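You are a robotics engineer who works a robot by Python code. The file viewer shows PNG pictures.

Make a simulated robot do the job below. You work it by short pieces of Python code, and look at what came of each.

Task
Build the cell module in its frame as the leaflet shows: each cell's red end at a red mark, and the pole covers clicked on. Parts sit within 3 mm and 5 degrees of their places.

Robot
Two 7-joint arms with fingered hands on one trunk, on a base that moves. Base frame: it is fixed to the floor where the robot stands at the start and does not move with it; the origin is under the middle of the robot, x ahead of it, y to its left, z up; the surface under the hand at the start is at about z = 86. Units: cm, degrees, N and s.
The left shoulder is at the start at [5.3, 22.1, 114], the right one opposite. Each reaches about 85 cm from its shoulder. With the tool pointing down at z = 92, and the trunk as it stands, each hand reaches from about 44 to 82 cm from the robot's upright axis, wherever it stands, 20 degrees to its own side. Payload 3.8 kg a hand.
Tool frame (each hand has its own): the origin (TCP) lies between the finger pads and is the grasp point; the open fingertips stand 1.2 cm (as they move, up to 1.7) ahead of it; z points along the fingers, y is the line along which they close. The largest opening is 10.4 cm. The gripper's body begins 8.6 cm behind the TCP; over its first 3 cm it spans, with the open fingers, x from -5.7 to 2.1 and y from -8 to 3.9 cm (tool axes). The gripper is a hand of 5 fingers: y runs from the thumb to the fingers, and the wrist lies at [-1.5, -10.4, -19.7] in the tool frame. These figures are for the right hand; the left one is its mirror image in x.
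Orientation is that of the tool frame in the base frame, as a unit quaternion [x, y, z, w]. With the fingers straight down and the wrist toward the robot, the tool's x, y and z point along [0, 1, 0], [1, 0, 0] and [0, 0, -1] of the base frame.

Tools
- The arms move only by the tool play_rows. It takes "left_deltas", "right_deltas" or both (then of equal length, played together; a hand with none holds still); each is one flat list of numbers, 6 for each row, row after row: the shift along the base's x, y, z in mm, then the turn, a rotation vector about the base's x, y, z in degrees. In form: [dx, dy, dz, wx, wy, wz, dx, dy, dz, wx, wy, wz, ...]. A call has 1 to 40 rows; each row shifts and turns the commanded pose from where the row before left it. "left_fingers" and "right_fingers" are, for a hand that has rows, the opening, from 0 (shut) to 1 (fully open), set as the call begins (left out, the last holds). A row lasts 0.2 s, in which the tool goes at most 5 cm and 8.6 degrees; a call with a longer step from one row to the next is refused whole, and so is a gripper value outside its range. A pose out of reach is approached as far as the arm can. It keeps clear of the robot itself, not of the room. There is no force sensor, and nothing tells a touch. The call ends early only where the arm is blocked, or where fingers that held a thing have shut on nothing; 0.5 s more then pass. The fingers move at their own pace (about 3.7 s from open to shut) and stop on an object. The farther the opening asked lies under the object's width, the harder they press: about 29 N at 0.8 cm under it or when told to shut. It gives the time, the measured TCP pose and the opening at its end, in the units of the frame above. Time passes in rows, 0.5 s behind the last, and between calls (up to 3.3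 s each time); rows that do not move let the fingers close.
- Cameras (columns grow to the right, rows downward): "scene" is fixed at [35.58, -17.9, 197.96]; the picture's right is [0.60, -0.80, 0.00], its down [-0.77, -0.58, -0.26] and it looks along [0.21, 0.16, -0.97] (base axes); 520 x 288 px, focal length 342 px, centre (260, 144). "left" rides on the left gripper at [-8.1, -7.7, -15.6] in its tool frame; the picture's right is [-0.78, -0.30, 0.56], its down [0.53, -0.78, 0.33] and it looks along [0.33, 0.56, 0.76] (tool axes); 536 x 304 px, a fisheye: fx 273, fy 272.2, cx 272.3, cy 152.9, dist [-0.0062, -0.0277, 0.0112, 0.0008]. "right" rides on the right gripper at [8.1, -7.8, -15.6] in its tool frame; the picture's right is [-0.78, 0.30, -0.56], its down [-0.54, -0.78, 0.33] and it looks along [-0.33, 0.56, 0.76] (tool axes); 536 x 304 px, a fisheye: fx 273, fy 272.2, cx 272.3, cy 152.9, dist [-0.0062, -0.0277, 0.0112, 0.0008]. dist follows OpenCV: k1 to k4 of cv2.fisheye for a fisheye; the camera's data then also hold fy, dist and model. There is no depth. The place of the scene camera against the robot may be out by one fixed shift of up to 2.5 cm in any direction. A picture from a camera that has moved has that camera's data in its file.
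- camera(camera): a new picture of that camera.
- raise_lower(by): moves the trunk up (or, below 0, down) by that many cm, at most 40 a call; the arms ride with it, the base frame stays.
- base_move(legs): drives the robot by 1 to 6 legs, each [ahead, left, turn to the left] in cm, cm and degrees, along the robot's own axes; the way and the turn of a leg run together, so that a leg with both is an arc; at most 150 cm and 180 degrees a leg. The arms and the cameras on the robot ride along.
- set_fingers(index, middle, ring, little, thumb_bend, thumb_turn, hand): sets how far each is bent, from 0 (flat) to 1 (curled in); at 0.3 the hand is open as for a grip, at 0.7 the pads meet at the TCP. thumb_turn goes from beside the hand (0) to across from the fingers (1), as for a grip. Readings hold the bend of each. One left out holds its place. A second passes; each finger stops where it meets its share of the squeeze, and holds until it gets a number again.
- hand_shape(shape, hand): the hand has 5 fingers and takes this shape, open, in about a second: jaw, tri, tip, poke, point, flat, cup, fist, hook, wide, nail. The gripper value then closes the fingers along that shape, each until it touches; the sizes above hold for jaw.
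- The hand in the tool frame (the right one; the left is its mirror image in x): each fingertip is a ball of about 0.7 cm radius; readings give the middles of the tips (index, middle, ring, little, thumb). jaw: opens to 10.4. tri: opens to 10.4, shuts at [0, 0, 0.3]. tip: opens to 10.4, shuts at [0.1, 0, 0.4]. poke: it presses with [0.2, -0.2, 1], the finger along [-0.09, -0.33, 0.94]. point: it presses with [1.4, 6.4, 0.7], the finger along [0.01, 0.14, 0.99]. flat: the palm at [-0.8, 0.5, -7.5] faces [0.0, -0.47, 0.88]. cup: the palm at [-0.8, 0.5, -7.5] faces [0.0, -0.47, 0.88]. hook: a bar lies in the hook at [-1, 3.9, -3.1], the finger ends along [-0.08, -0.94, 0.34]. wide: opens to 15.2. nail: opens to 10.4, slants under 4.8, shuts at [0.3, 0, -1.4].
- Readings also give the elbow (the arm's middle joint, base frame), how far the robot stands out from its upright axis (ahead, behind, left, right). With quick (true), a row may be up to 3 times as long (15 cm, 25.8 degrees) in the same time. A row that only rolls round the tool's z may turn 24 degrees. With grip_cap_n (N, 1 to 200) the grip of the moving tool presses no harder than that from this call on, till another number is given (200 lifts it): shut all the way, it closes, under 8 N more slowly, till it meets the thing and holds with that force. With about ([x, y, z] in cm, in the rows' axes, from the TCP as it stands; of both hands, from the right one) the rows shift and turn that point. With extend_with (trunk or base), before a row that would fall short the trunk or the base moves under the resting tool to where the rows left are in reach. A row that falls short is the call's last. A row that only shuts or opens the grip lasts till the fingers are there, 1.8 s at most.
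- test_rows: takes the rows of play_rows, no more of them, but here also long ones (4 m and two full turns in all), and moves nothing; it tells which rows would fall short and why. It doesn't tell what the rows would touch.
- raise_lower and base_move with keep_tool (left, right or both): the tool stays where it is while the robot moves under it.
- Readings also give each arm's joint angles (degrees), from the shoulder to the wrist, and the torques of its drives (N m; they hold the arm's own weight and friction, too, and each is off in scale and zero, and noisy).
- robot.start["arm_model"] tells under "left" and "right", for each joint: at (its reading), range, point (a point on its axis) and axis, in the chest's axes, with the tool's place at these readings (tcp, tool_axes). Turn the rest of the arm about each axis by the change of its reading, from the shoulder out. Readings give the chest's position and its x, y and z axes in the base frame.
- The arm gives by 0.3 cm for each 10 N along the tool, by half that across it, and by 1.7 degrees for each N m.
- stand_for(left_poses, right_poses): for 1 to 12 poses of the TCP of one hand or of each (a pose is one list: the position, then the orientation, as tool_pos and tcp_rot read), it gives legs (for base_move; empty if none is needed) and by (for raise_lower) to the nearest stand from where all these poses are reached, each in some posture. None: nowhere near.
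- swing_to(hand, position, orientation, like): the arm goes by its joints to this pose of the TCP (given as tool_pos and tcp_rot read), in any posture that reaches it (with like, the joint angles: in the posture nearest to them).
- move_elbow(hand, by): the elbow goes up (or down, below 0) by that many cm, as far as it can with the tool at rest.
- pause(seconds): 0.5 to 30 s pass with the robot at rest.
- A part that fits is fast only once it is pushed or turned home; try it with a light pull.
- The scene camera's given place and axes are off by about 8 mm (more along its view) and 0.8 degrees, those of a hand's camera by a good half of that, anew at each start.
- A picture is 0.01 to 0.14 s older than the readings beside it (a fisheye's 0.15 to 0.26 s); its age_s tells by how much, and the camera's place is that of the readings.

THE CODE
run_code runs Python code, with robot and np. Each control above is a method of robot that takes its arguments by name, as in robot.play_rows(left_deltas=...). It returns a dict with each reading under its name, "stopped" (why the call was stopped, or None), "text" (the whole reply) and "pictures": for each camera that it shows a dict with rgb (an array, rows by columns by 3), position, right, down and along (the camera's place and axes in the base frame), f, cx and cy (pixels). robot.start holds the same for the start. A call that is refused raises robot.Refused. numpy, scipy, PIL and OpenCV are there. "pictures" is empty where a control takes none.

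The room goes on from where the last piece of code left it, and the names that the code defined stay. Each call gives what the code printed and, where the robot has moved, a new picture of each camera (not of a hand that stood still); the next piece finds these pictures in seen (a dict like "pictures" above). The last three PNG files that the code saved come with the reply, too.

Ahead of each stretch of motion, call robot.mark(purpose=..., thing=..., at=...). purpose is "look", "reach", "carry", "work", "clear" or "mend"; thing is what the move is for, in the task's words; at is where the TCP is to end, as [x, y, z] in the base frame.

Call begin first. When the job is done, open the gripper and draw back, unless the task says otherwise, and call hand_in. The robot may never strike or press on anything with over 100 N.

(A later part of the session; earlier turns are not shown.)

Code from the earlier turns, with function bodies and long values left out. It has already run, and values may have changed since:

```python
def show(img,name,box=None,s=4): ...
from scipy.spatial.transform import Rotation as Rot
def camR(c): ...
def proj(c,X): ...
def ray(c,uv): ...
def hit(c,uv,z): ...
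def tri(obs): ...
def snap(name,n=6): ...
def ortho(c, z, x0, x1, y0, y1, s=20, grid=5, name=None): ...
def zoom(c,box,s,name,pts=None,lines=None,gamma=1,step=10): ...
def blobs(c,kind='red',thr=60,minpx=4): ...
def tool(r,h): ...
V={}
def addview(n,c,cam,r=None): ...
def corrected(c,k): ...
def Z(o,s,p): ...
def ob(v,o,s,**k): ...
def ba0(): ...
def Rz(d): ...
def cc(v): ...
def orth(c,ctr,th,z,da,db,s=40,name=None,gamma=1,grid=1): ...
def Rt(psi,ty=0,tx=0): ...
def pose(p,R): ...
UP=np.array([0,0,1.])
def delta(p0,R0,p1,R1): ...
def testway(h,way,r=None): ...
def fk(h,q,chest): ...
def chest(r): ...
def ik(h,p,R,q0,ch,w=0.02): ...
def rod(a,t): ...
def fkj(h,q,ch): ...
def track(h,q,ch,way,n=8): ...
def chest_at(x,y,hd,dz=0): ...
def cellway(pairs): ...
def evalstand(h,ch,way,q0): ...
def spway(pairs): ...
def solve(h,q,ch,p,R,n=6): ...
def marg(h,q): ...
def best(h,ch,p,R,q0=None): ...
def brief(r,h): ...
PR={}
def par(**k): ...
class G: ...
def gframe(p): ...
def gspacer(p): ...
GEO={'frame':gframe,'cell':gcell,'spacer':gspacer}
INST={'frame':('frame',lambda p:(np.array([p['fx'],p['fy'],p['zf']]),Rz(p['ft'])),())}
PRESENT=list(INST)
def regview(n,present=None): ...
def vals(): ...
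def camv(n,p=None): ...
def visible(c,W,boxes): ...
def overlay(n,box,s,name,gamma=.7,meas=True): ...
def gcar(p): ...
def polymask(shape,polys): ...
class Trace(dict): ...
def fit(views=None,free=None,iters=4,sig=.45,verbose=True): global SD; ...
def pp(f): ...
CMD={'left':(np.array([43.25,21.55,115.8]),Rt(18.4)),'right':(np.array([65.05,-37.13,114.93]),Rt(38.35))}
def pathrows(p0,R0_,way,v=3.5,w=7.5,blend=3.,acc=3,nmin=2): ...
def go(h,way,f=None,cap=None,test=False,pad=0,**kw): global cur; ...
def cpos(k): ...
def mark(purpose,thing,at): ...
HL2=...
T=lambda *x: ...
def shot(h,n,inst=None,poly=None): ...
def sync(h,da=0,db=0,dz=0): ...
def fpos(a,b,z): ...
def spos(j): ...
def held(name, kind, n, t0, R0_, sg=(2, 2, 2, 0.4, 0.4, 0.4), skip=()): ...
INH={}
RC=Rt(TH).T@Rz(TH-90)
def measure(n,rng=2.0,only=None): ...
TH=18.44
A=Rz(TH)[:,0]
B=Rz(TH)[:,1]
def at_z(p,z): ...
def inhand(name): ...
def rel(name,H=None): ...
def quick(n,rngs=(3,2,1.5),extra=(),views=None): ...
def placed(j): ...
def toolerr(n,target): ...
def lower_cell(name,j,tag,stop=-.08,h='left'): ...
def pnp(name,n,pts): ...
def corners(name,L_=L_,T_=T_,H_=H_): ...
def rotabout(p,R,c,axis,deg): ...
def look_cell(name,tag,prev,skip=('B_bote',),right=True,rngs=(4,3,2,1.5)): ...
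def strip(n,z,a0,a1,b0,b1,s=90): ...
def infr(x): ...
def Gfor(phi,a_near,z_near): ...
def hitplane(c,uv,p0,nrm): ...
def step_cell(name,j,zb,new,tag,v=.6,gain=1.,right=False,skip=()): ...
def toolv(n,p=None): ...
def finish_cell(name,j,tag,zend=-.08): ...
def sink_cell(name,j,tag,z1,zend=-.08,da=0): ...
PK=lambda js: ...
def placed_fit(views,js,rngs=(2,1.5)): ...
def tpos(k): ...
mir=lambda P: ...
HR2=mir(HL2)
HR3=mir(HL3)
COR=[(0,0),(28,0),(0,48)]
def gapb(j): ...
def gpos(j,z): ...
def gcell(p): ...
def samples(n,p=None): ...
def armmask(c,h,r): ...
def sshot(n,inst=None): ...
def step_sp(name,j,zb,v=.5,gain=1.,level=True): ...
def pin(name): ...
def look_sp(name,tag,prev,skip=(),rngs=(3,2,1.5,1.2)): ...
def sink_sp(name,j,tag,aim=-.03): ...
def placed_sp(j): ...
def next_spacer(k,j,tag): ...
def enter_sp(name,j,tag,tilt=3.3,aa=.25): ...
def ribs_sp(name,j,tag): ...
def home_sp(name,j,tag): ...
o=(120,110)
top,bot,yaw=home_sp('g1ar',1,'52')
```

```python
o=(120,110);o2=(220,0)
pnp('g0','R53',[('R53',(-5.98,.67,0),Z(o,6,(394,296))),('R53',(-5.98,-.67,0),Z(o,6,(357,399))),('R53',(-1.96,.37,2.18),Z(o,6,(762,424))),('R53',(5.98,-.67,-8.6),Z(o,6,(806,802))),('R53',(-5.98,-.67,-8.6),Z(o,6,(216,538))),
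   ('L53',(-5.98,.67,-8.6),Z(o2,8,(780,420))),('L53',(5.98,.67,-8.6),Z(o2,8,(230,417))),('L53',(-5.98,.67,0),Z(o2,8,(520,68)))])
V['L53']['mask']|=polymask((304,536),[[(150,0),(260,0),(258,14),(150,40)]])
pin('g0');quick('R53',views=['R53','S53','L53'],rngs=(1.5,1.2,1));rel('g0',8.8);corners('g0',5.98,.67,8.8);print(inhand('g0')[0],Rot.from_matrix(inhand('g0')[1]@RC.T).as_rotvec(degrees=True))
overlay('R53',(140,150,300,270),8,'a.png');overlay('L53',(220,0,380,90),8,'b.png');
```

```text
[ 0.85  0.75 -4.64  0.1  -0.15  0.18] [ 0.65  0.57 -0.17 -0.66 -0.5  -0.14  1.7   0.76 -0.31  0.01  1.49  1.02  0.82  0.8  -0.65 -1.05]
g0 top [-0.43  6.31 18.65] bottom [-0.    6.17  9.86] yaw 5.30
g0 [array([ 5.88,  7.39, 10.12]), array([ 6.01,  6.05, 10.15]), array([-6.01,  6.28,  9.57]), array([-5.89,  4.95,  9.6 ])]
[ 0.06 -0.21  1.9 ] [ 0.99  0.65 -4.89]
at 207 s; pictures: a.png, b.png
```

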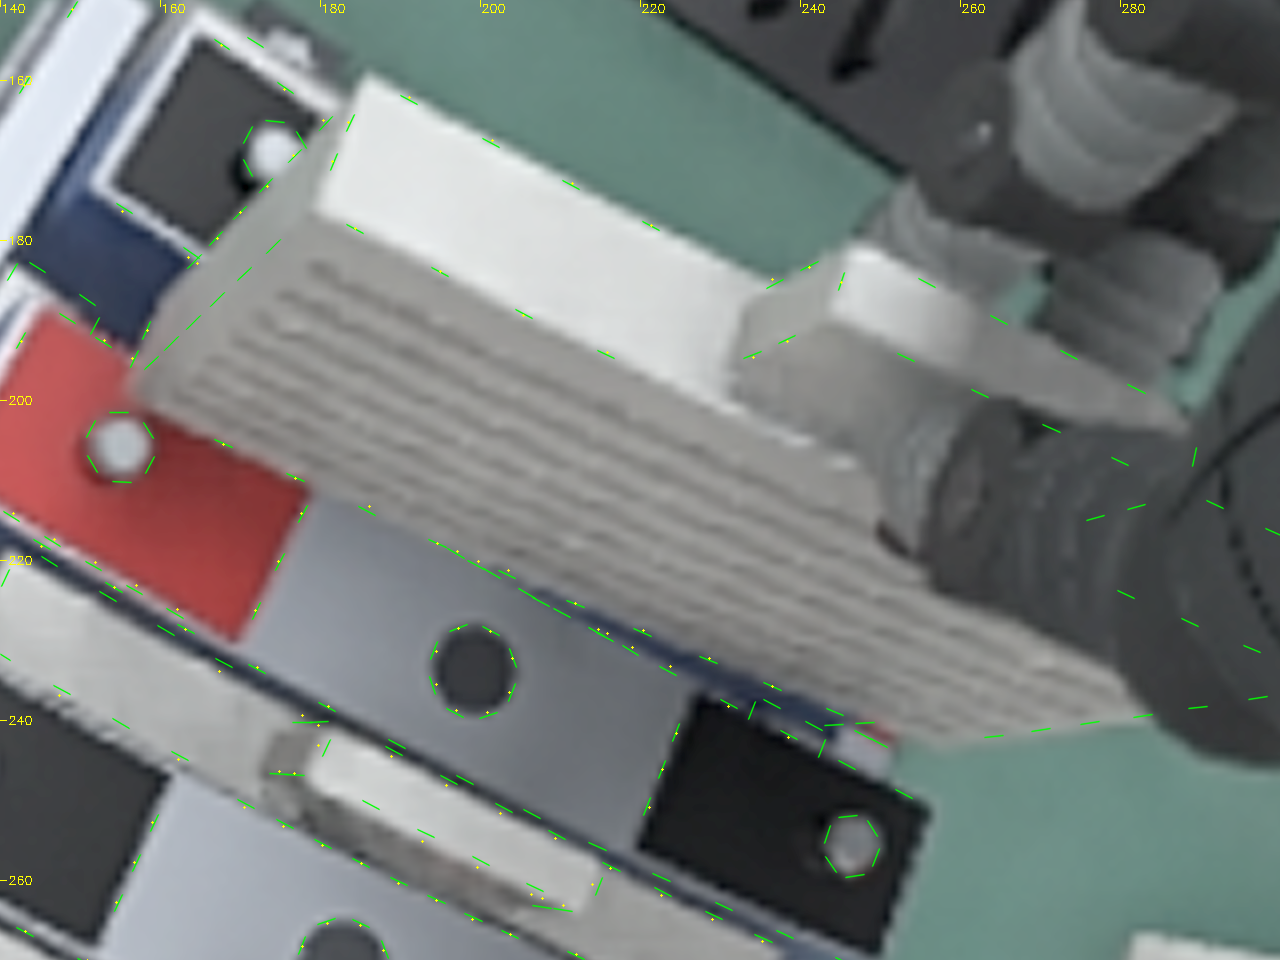

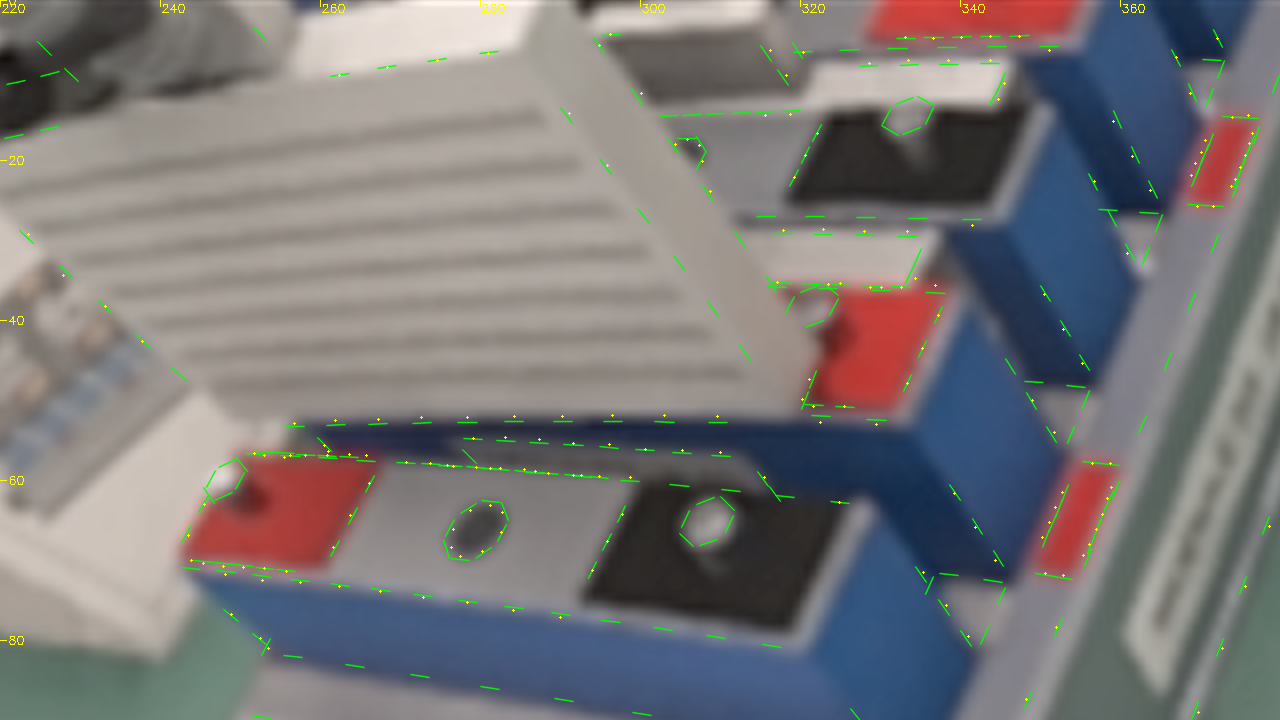

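```python
top,bot,yaw=rel('g0',8.8); p,R=CMD['right']; c=fpos(*bot)
p,R=rotabout(p,R,c,UP,-yaw); p,R=rotabout(p,R,c,A,.9); p,R=rotabout(p,R,c,B,-.5); p=p+A*(.22-bot[0])+B*(gapb(0)-bot[1])-UP*.25
go('right',[(p,R,.15)],w=1.5,acc=2)
top,bot,yaw=look_sp('g0b','54','g0',rngs=(2,1.5,1.2))
shot('left','L54',PRESENT+['g0b'],poly=[HL2,[(150,0),(260,0),(258,14),(150,40)]]);quick('R54',views=['R54','S54','L54'],rngs=(2,1.5,1.2));top,bot,yaw=rel('g0b',8.8)
overlay('R54',(140,150,300,270),8,'a.png');overlay('L54',(220,0,380,90),8,'b.png');
```

```text
g0 top [-0.43  6.31 18.65] bottom [-0.    6.17  9.86] yaw 5.30
5 rows t 207.9 stop None pos [ 51.25  15.2  106.78] err abz [-0.17  0.05  0.13] rot [-0.25  0.08  0.38] w 0.04 
  q [110.4, -2.7, -85.5, 54.7, 112.2, -65.0, -30.1] tq [19.79, 1.54, 5.18, -1.0, 0.23, 1.09, 0.03] 
  tips [[0.94, 0.5, 0.37], [-0.85, 0.67, 0.46], [-0.04, -1.19, 0.25]] {"right joints allow a turn about the tool's z of": [110.0, -20.0]}
g0b top [-0.23  6.59 18.38] bottom [0.32 6.47 9.6 ] yaw -1.29
g0b [array([6.3 , 7.01, 9.97]), array([6.27, 5.67, 9.98]), array([-5.63,  7.28,  9.22]), array([-5.66,  5.94,  9.23])]
in hand [ 0.01 -0.15  1.95] [ 0.99  0.27 -3.21]
g0b top [-0.21  6.51 18.33] bottom [0.34 6.39 9.55] yaw -1.38
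at 208 s; pictures: scene, right, a.png, b.png
```

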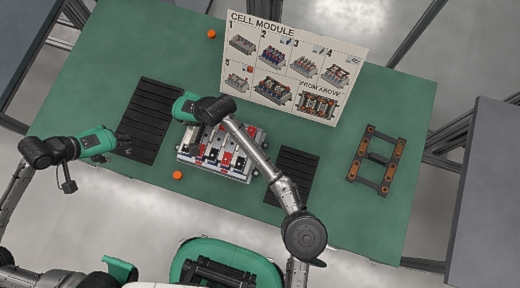

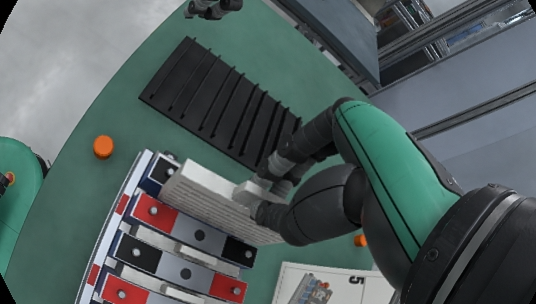

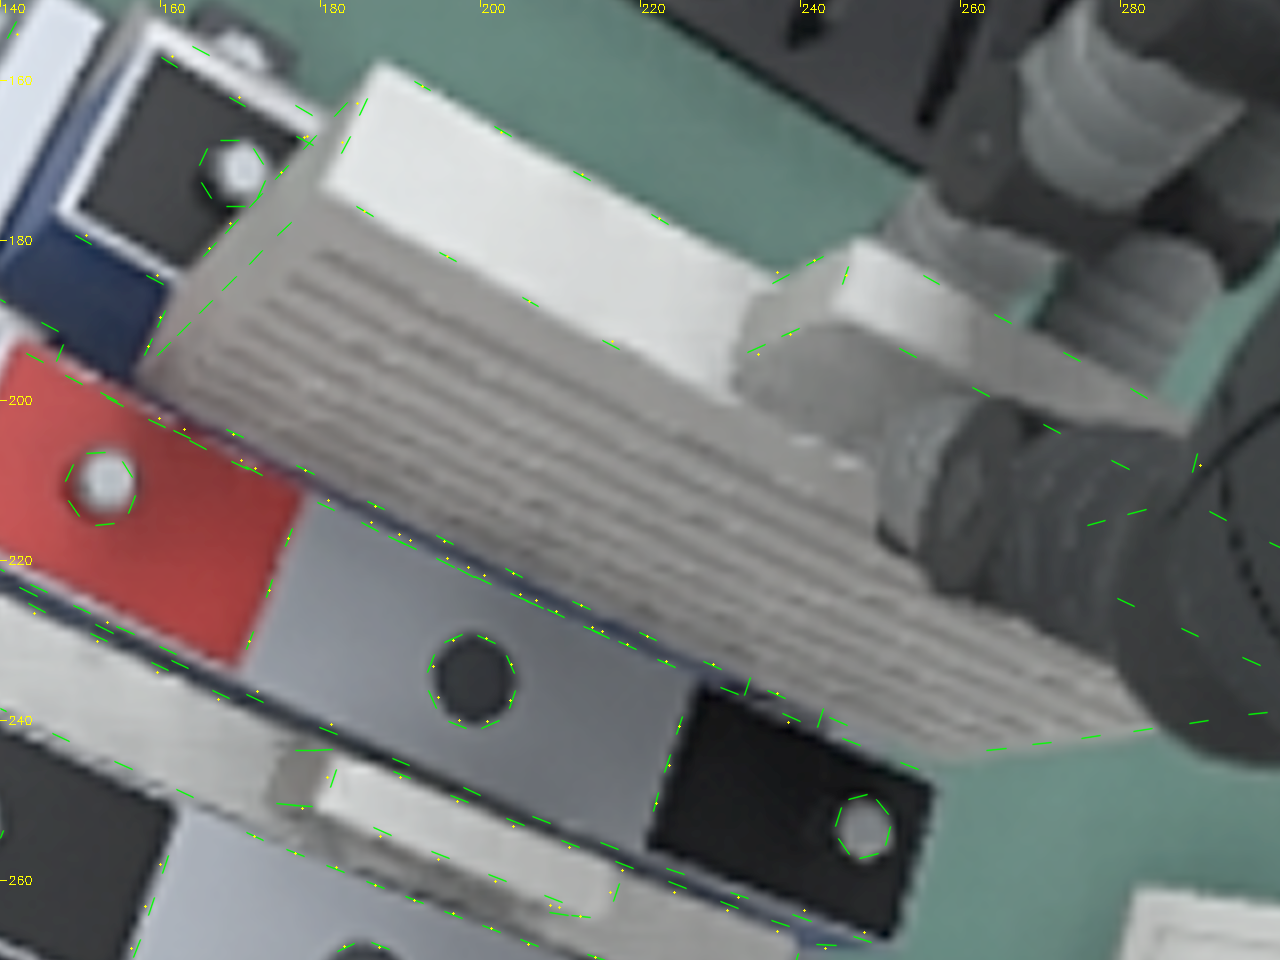

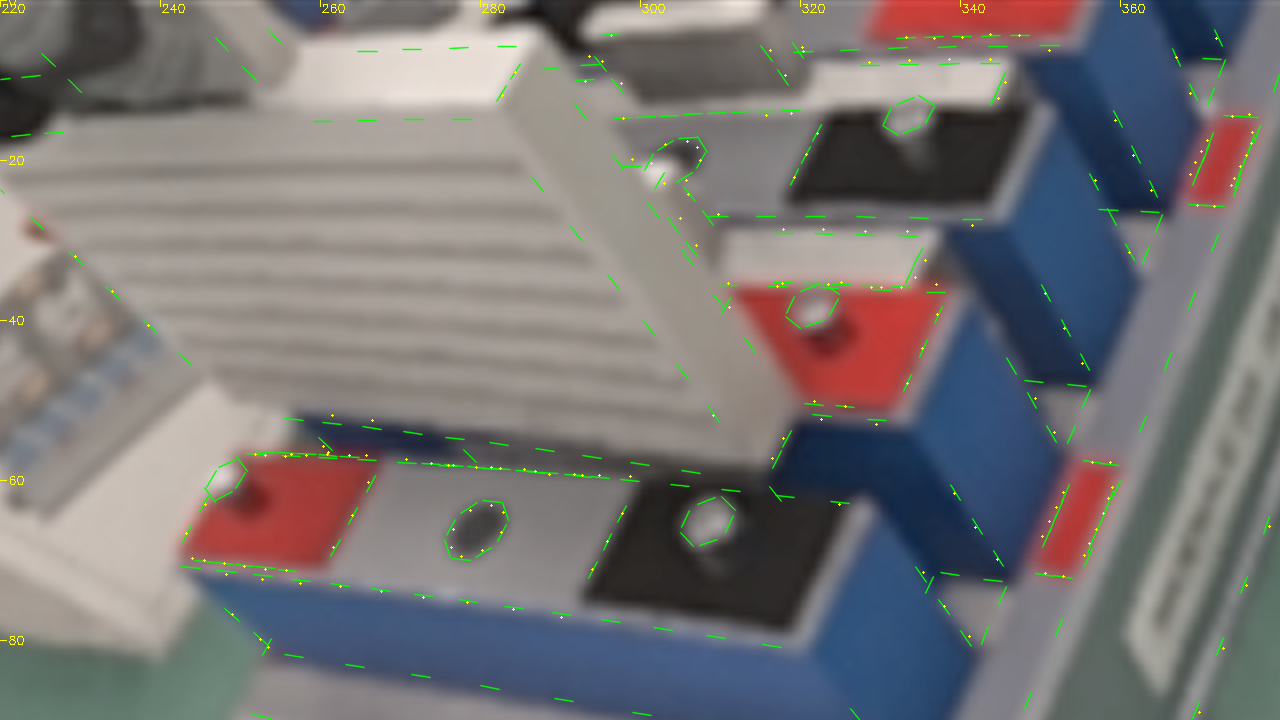

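```python
enter_sp('g0b',0,'55');ribs_sp('g0ba',0,'55')
```

```text
g0b top [-0.21  6.51 18.33] bottom [0.34 6.39 9.55] yaw -1.38
8 rows t 209.9 stop None pos [ 51.43  15.16 105.09] err abz [ 0.03  0.03 -0.02] rot [0.16 0.17 0.12] w 0.03 
  q [108.2, -1.6, -85.3, 56.2, 111.7, -63.6, -31.2] tq [19.87, 2.1, 5.55, -0.66, 0.3, 1.01, 0.04] 
  tips [[0.94, 0.5, 0.37], [-0.85, 0.67, 0.46], [-0.04, -1.19, 0.25]] {"right joints allow a turn about the tool's z of": [110.0, -20.0]}
g0ba top [-0.19  6.42 16.66] bottom [0.25 6.48 7.87] yaw -0.93
g0ba [array([6.24, 7.06, 8.18]), array([6.21, 5.72, 8.17]), array([-5.71,  7.25,  7.57]), array([-5.73,  5.91,  7.56])]
in hand [ 0.01 -0.17  1.95] [ 0.77  0.36 -2.98]
g0ba top [-0.19  6.42 16.66] bottom [0.25 6.48 7.87] yaw -0.93
14 rows t 213.0 stop None pos [ 50.88  14.82 100.66] err abz [-0.14 -0.12  0.12] rot [0.05 0.16 0.12] w 0.04 
  q [105.0, 0.6, -88.8, 61.4, 110.3, -58.3, -30.2] tq [19.2, 1.74, 5.74, -0.47, 0.28, 0.9, 0.06] 
  tips [[0.94, 0.5, 0.37], [-0.85, 0.67, 0.46], [-0.04, -1.19, 0.25]] {"right joints allow a turn about the tool's z of": [120.0, -30.0]}
g0bar top [-0.69  6.34 12.24] bottom [-0.09  6.52  3.47] yaw -0.75
g0bar [array([5.89, 7.11, 3.89]), array([5.87, 5.77, 3.86]), array([-6.04,  7.27,  3.07]), array([-6.06,  5.93,  3.05])]
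in hand [-0.01 -0.2   1.95] [ 0.05 -0.51 -3.12]
at 213 s; pictures: scene, right, a.png
```

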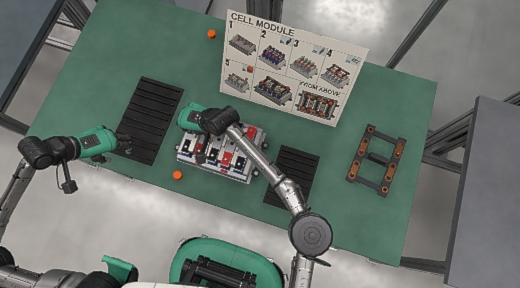

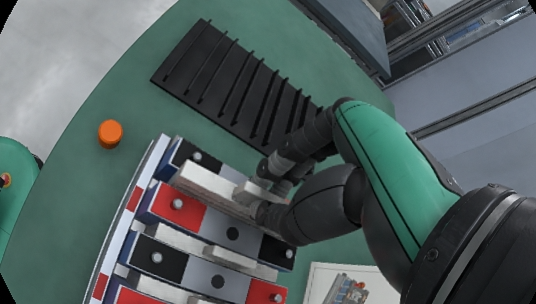

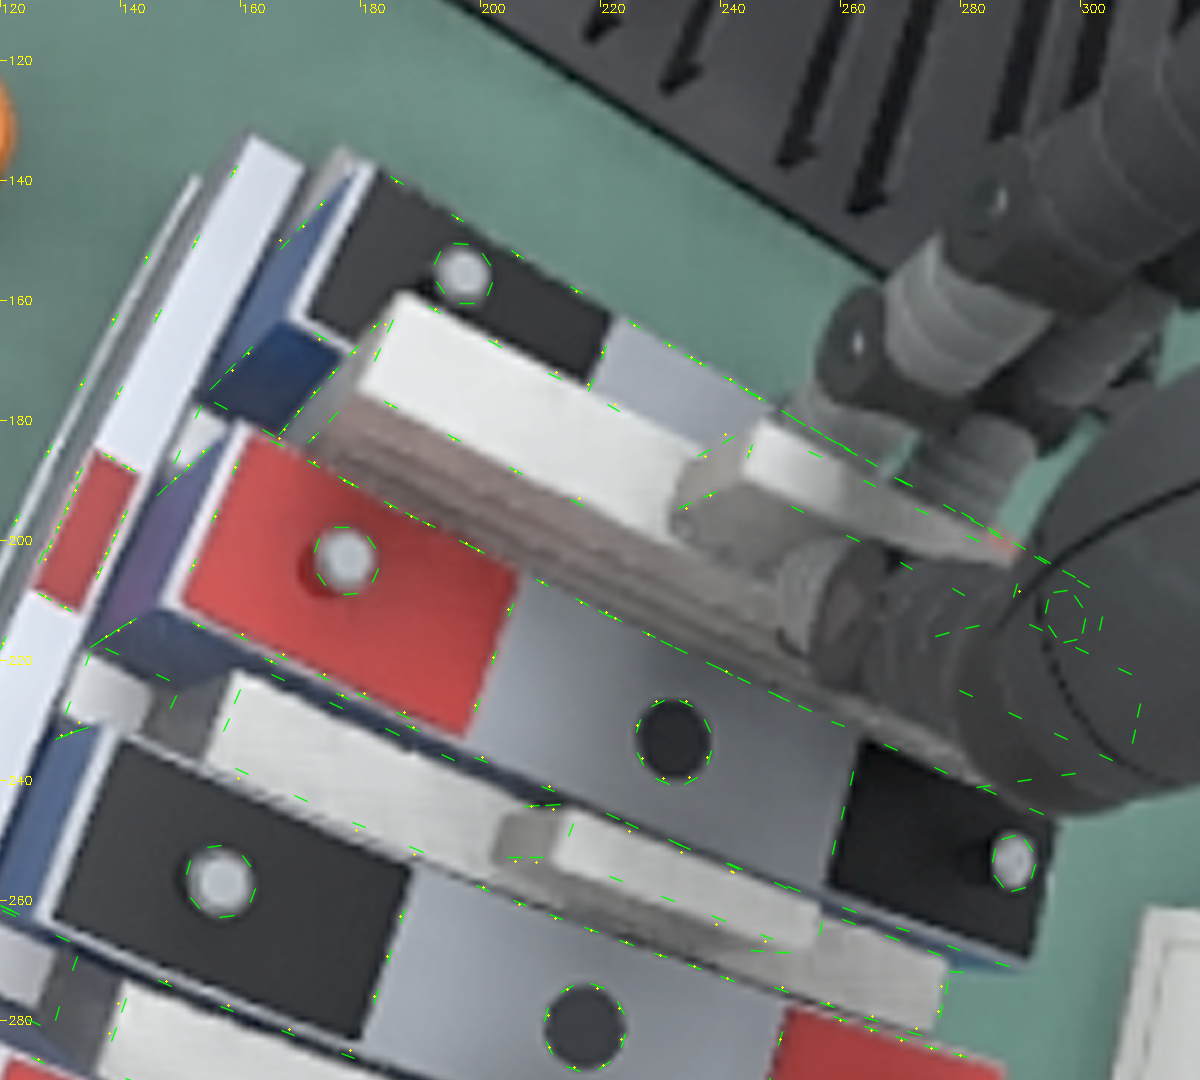

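```python
top,bot,yaw=home_sp('g0bar',0,'56')
if abs(bot[2])>.25: raise RuntimeError('not home')
p,R=CMD['right']
mark('clear','fourth spacer',p+UP*4)
go('right',[],f=.17)
placed_sp(0)
def hpos(): return np.array([PR['kx'][0],PR['ky'][0],PR['kz'][0]+PR['hz'][0]])
mark('reach','busbar carrier',hpos()-UP*.3)
Rk=Rt(PR['kt'][0])
go('right',[(at_z(p,101.5),R,1.5),(at_z(fpos(3,-16,0),101.5),Rt(70),3.5),(at_z(hpos(),96),Rk,3.5),(hpos()+UP*2.2,Rk,1.2)],f=.32)
shot('right','R57',poly=[HR2,COR]);sshot('S57');shot('left','L57',poly=[HL2])
for n in ('R57','S57','L57'): quick(n)
QK=[f'q{j}{x}' for j in range(4) for x in 'abtz']
for rng in (2,1.5):
    for n in ('R57','S57','L57'): measure(n,rng)
    fit(views=['R57','S57','L57'],free=lambda k:k.rsplit('_',1)[0] in ('R57','L57') or k in QK+PK(range(5)),iters=3)
pp(lambda k:k in QK);pp(lambda k:k in PK(range(5)))
toolerr('R57',hpos())
overlay('R57',(100,40,400,304),4.5,'a.png');
```

```text
g0bar top [-0.69  6.34 12.24] bottom [-0.09  6.52  3.47] yaw -0.75
11 rows t 215.4 stop None pos [51.69 15.26 97.11] err abz [-0.   -0.    0.06] rot [-0.05  0.01  0.25] w 0.03 
  q [100.3, -2.5, -88.1, 54.2, 111.1, -59.9, -34.8] tq [19.7, 0.97, 5.38, 0.01, 0.35, 0.84, 0.01] 
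  tips [[0.94, 0.5, 0.37], [-0.85, 0.67, 0.46], [-0.04, -1.19, 0.25]] {"right joints allow a turn about the tool's z of": [110.0, -20.0]}
g0bars top [-0.07  6.51  8.78] bottom [-0.15  6.68 -0.02] yaw -0.92
g0bars [array([ 5.84,  7.25, -0.07]), array([ 5.82,  5.91, -0.09]), array([-6.12,  7.44,  0.05]), array([-6.14,  6.1 ,  0.03])]
in hand [ 0.04 -0.19  1.95] [-0.07  0.62 -2.76]
1 rows t 216.9 stop None pos [51.69 15.25 97.16] err abz [-0.   -0.01  0.11] rot [-0.05  0.01  0.25] w 1.67 
  q [100.3, -2.5, -88.1, 54.2, 111.1, -59.9, -34.7] tq [19.4, 0.36, 5.4, -0.19, 0.38, 0.8, 0.0] 
  tips [[0.8, 1.59, 0.33], [-0.99, 1.64, 0.37], [0.02, -1.75, 0.37]] {"right joints allow a turn about the tool's z of": [110.0, -20.0]}
26 rows t 222.5 stop None pos [ 81.23 -35.05  91.81] err abz [-0.1  -0.07  0.09] rot [ 0.02 -0.16 -0.16] w 3.06 
  q [108.6, 56.5, -109.6, 74.7, 79.6, -47.7, 31.8] tq [16.95, -2.12, 6.0, -1.31, -0.48, 0.89, 0.04] 
  tips [[0.74, 2.41, 0.35], [-0.93, 2.41, 0.43], [-0.05, -2.38, 0.31]] {"right joints allow a turn about the tool's z of": [90.0, -60.0]}
n 899 mad 0.193
n 883 mad 0.184
q3a=-0.06±0.09  q3b=-0.18±0.06  q3t=0.12±0.53  q3z=-0.09±0.27  q2a=-0.01±0.04  q2b=-0.09±0.03  q2t=0.65±0.34  q2z=-0.09±0.05  q1a=-0.05±0.04  q1b=-0.09±0.03  q1t=0.75±0.32  q1z=-0.08±0.04  q0a=-0.09±0.04  q0b=-0.00±0.02  q0t=0.45±0.30  q0z=-0.05±0.04
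p4a=-0.04±0.05  p4b=-0.04±0.04  p4t=0.04±0.41  p4z=0.03±0.14  p2a=-0.03±0.03  p2b=-0.03±0.02  p2t=0.55±0.21  p2z=0.04±0.04  p0a=-0.05±0.04  p0b=-0.09±0.02  p0t=0.11±0.17  p0z=0.04±0.04  p3a=0.00±0.03  p3b=-0.07±0.03  p3t=-0.25±0.29  p3z=0.04±0.05  p1a=-0.07±0.03  p1b=-0.01±0.02  p1t=-0.02±0.20  p1z=0.10±0.04
tool-target abz [ 0.06 -0.13  2.37]
at 222 s; pictures: scene, right, a.png
```

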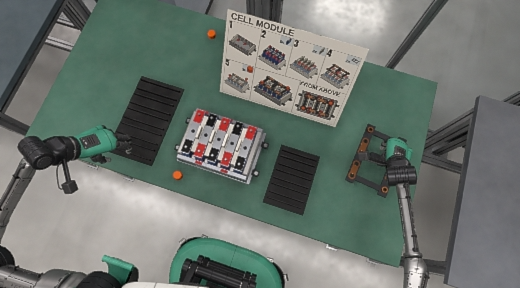

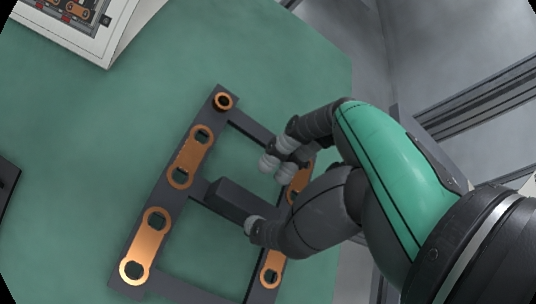

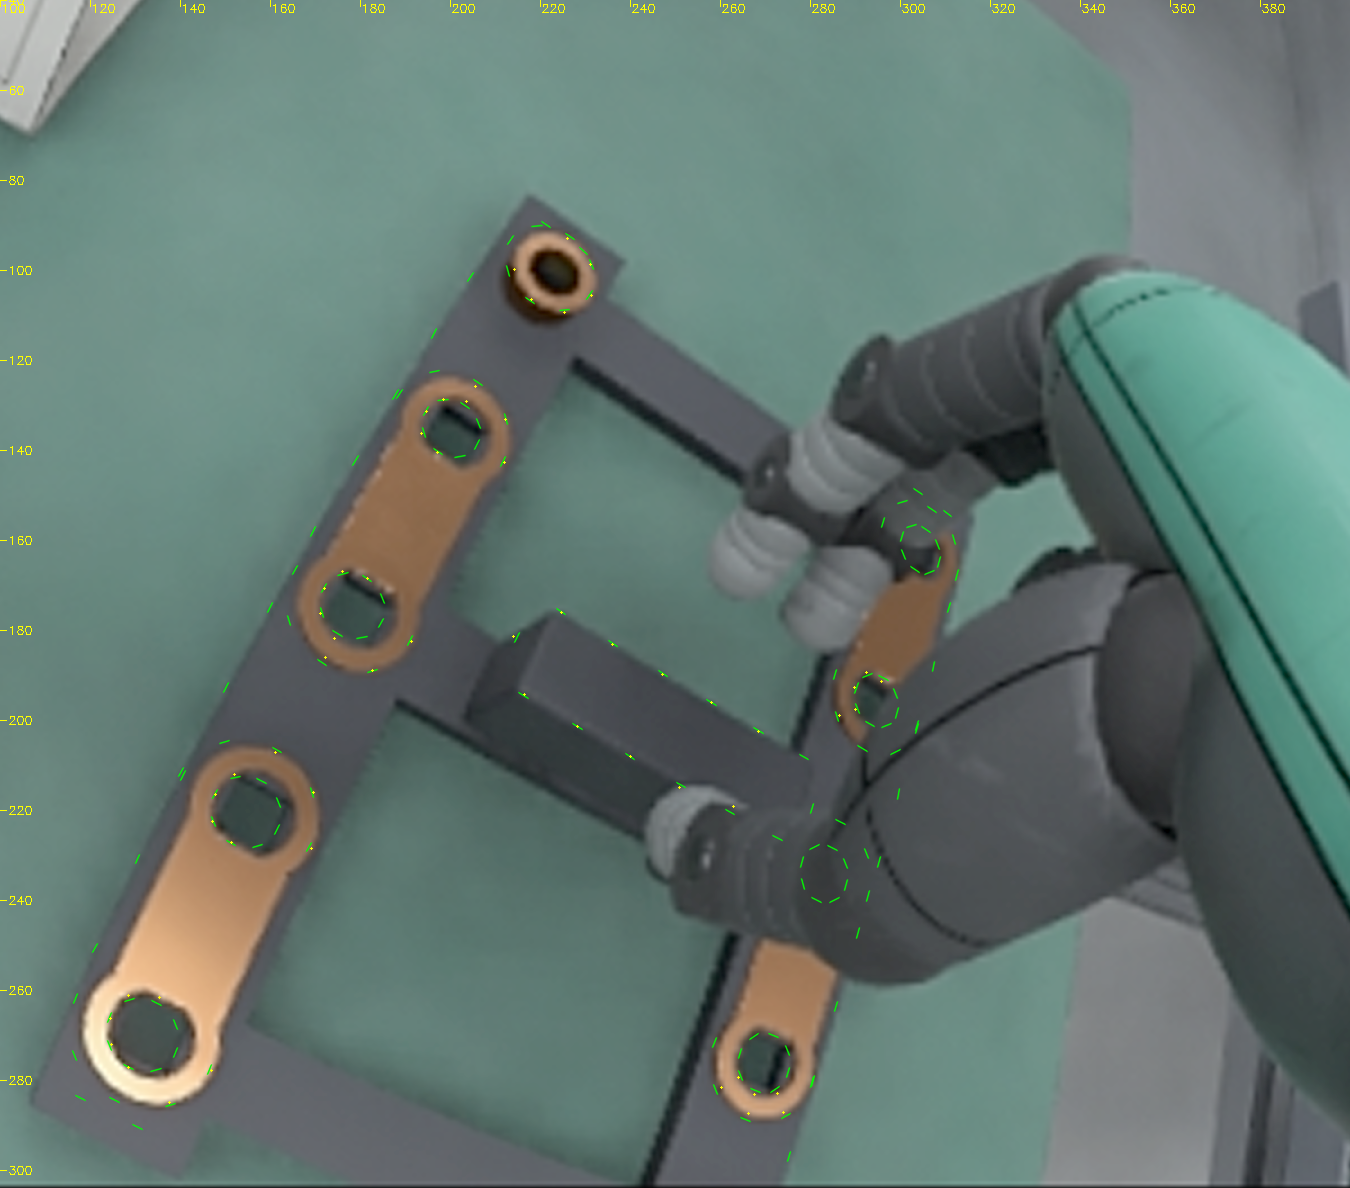

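```python
par(kh=(.66,.1),ko=(1.12,.1),kri=(.58,.1),kro=(.95,.1),krh=(.8,.3),kl=(10.6,.3),kw=(1.2,.1),kcz=(.06,.04))
def gcar(p):
    g=G()
    for s in (1,-1):
        for j in range(-2,3):
            a=j*p['pitch'];b=s*p['pa']
            if j==2*s:
                g.circ(a,b,p['krh'],p['kri'],'ringi',10); g.circ(a,b,p['krh'],p['kro'],'ringo',10); g.bx(a-.7,a+.7,b-.7,b+.7,0,p['krh'])
            else:
                g.circ(a,b,p['kcz'],p['kh'],'hole',10)
                d=s*(1 if (j*s)%2 else -1)
                t=np.radians([-110,-80,-50,-20,20,50,80,110]); g.P.append(np.c_[a+d*p['ko']*np.cos(t),b+p['ko']*np.sin(t),p['kcz']+0*t]); g.T.append(np.c_[-d*np.sin(t),np.cos(t),0*t]); g.lab+=['out']*8
        g.line((-p['kl'],s*(p['pa']+p['kw']),0),(p['kl'],s*(p['pa']+p['kw']),0),'x_bar',10)
        for e in (1,-1):
            g.line((e*p['kl'],s*(p['pa']-p['kw']),0),(e*p['kl'],s*(p['pa']+p['kw']),0),'x_bar',2,.3)
        g.bx(-p['kl'],p['kl'],s*(p['pa']-p['kw']-.1),s*(p['pa']+p['kw']+.1),-.6,0)
    for a in (-8.6,0,8.6): g.bx(a-.95,a+.95,-5,5,-.6,0)
    g.rect(-p['hx'],p['hx'],-p['hy'],p['hy'],p['hz'],'handle',2,6,.3); g.bx(-p['hx'],p['hx'],-p['hy'],p['hy'],0,p['hz'])
    return g.done()
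GEO['car']=gcar
for n in V: V[n].get('meas',{}).pop('car',None)
vs=['R0','R1','R2','R35','S1','S35','R57']
for rng in (2.5,1.8,1.3,1.2):
    for n in vs: measure(n,min(rng,1.3) if n!='R57' else rng,only=['car'])
    fit(views=vs,free=lambda k:k.rsplit('_',1)[0] in vs or k in ('kx','ky','kz','kt','kh','ko','kri','kro','krh','hx','hy','hz','pa'),iters=3)
pp(lambda k:k in ('kx','ky','kz','kt','kh','ko','kri','kro','krh','hx','hy','hz','pa'))
e=toolerr('R57',hpos())
overlay('R57',(100,60,340,304),5,'a.png');
```

```text
n 3550 mad 0.122
n 3567 mad 0.121
n 3568 mad 0.121
n 3543 mad 0.117
pa=5.60±0.01  kx=81.36±0.02  ky=-34.97±0.01  kt=11.80±0.04  kz=86.73±0.04  kh=0.68±0.01  ko=1.15±0.01  krh=0.73±0.02  kri=0.57±0.01  kro=0.94±0.01  hx=0.84±0.01  hy=3.20±0.03  hz=2.72±0.02
tool-target abz [0.01 0.02 2.51]
at 222 s; pictures: a.png
```

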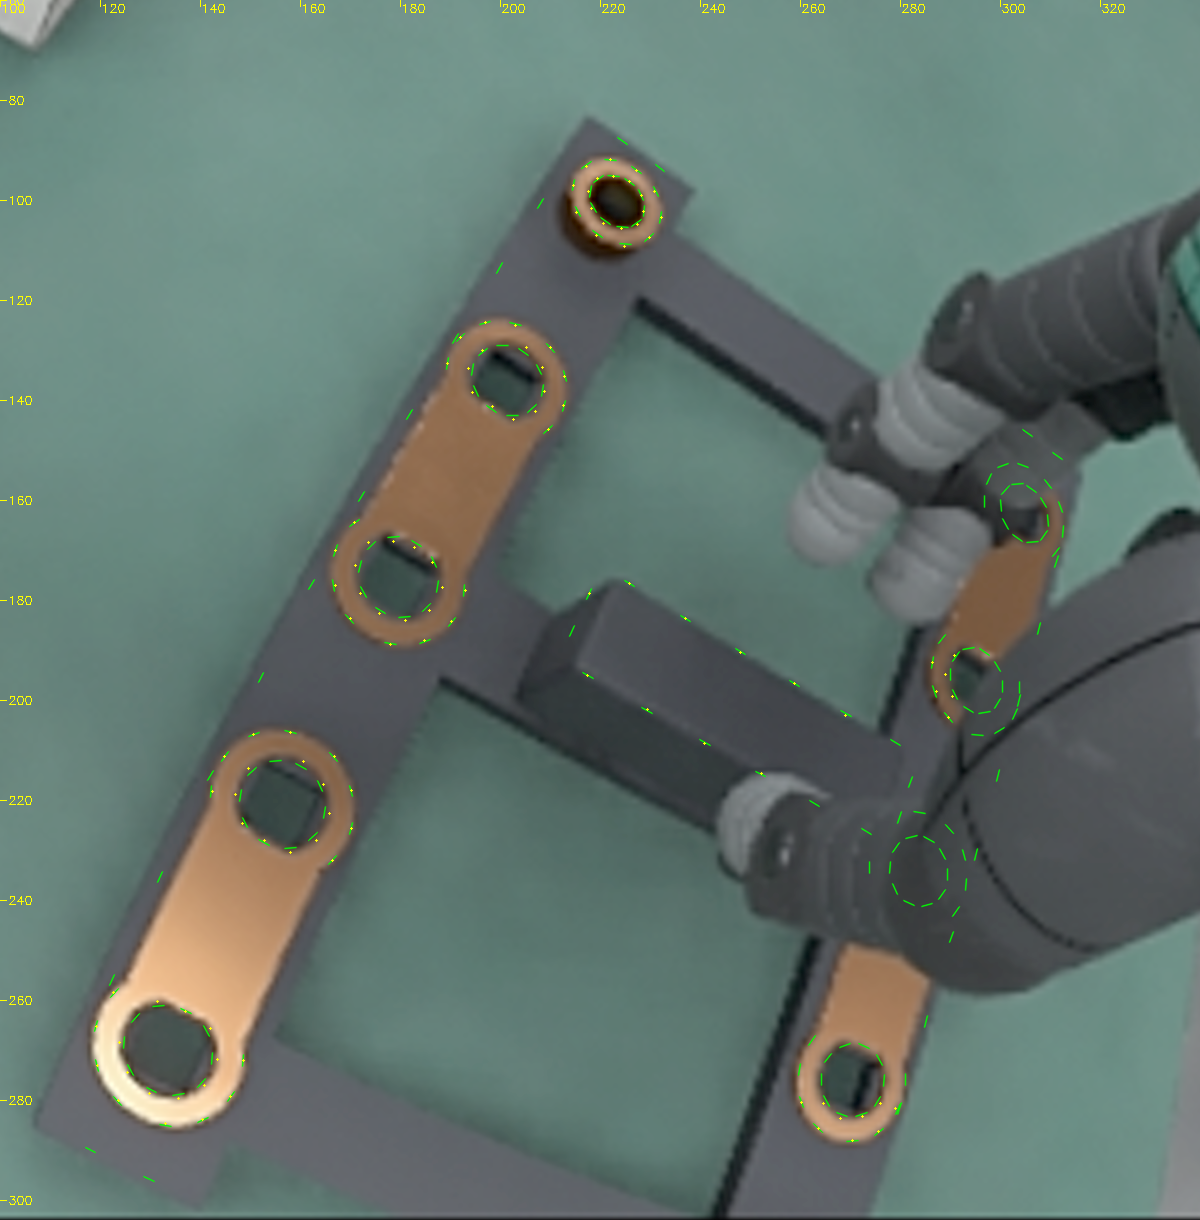

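```python
p=CMD['right'][0]-UP*2.8; Rk=Rt(11.9)
go('right',[(p,Rk,1)])
shot('right','R58',poly=[HR2,COR]);quick('R58');e=toolerr('R58',hpos())
go('right',[],f=0,cap=18)
PRESENT.remove('car')
mark('carry','busbar carrier',at_z(fpos(0,0,0),98.8))
go('right',[(p+UP*1.5,Rk,.8),(at_z(p,103)-A*3,Rk,2.5),(at_z(fpos(0,0,0),104),Rt(TH+90),3),(at_z(fpos(0,0,0),101.6),Rt(TH+90),.8)],w=7)
RK=Rt(11.8).T@Rz(11.8)
shot('right','R59',poly=[HR3,COR]); held('k0','car','R59',np.array([0,0,2.72+e[2]]),RK,sg=(3,3,3,.4,.4,.2))
shot('left','L59',PRESENT+['k0'],poly=[HL2]);sshot('S59',PRESENT+['k0'])
overlay('R59',(100,70,340,304),5,'a.png');overlay('L59',(220,0,380,100),8,'b.png');
```

```text
5 rows t 223.9 stop None pos [ 81.24 -35.04  88.9 ] err abz [-0.09 -0.07 -0.02] rot [0.   0.   0.28] w 3.06 
  q [105.3, 56.2, -109.7, 74.0, 78.4, -44.4, 32.4] tq [17.27, -0.57, 5.86, -1.34, -0.41, 0.82, 0.03] 
  tips [[0.74, 2.41, 0.35], [-0.93, 2.41, 0.43], [-0.05, -2.38, 0.31]] {"right joints allow a turn about the tool's z of": [90.0, -60.0]}
tool-target abz [-0.    0.03 -0.55]
1 rows t 225.4 stop None pos [ 81.26 -35.03  88.94] err abz [-0.07 -0.07  0.02] rot [ 0.09 -0.07  0.12] w 1.09 
  q [105.3, 56.2, -109.7, 74.0, 78.4, -44.5, 32.4] tq [17.8, -0.91, 5.98, -1.57, -0.4, 0.82, 0.0] 
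  tips [[0.85, 1.33, 0.38], [-0.92, 1.23, 0.37], [0.0, -1.43, 0.3]] {"right joints allow a turn about the tool's z of": [90.0, -60.0]}
30 rows t 231.7 stop None pos [ 53.69   8.81 101.7 ] err abz [-0.16 -0.09  0.1 ] rot [ 0.02 -0.11 -0.14] w 0.96 
  q [105.7, 8.7, -87.9, 64.1, 116.8, -65.6, -37.9] tq [20.54, 1.43, 6.33, -0.6, 0.54, 1.02, 0.01] 
  tips [[1.04, 1.17, 0.49], [-0.92, 1.23, 0.37], [0.0, -1.43, 0.3]] {"right joints allow a turn about the tool's z of": [150.0, -30.0]}
at 232 s; pictures: scene, right, a.png, b.png
```

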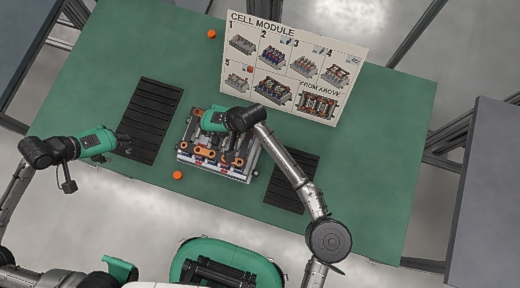

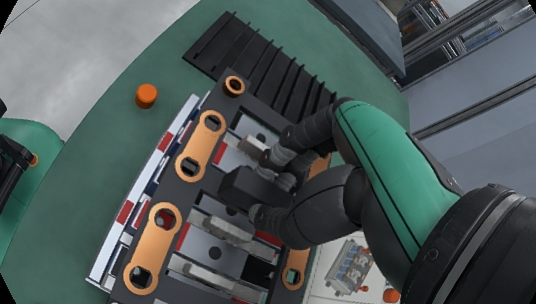

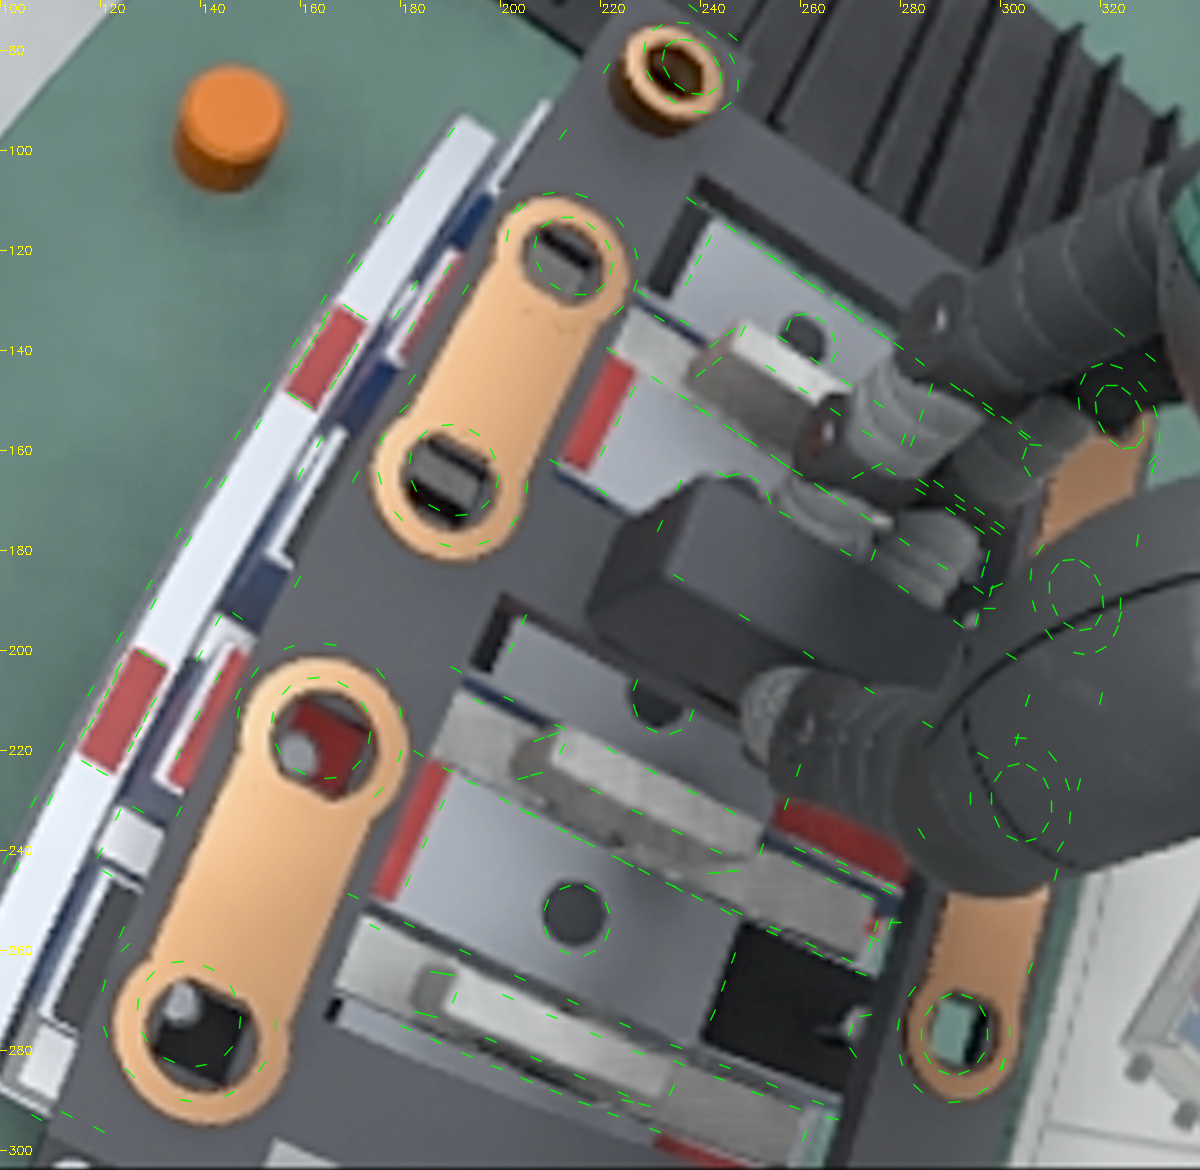

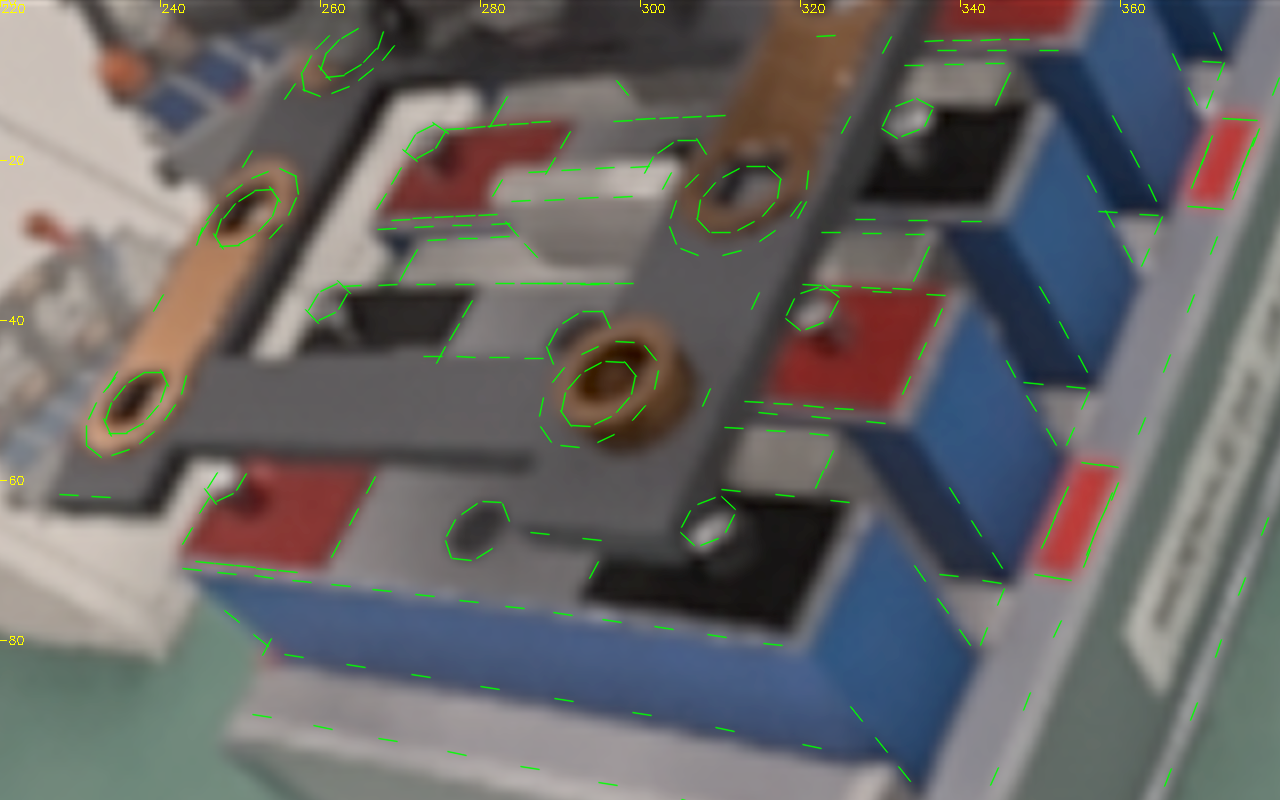

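```python
pt=PR['pitch'][0];pa_=PR['pa'][0];o=(100,70);o2=(220,0)
pnp('k0','R59',[('R59',(2*pt,pa_,.73),Z(o,5,(672,72))),('R59',(pt,pa_,.06),Z(o,5,(563,262))),('R59',(0,pa_,.06),Z(o,5,(449,480))),('R59',(-pt,pa_,.06),Z(o,5,(324,744))),('R59',(-2*pt,pa_,.06),Z(o,5,(202,1035))),('R59',(-2*pt,-pa_,.06),Z(o,5,(962,1033))),
  ('L59',(2*pt,pa_,.73),Z(o2,8,(616,372))),('L59',(2*pt,-pa_,.06),Z(o2,8,(141,402))),('L59',(pt,-pa_,.06),Z(o2,8,(250,212)))])
V['L59']['mask']|=polymask((304,536),[[(235,0),(305,0),(300,12),(240,22)]])
quick('R59',views=['R59','L59','S59'],rngs=(2,1.5,1.2))
def relk(name):
    p=vals(); t,R=INST[name][1](p); ft,fR=INST['frame'][1](p)
    c=fR.T@(t-ft); rv=Rot.from_matrix(fR.T@R@Rz(90).T).as_rotvec(degrees=True)
    print(name,'centre',c,'rot',rv,'in hand',inhand(name)[0] if name in INH else ''); return c,rv
relk('k0')
overlay('R59',(100,70,340,304),5,'a.png');overlay('L59',(220,0,380,100),8,'b.png');
```

```text
[-13.51  -3.73  -8.98  -0.15   1.16   1.03] [ -5.63 -10.57  -4.36  -3.29  -0.68   1.59   5.93   0.84  14.46  -5.95 -12.85  24.     4.74  -0.56  -6.97   4.12  -5.14   8.26]
k0 centre [-0.08  1.08 12.1 ] rot [11.54 -3.48  8.41] in hand [-0.11  1.19  3.21]
at 232 s; pictures: a.png, b.png
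```

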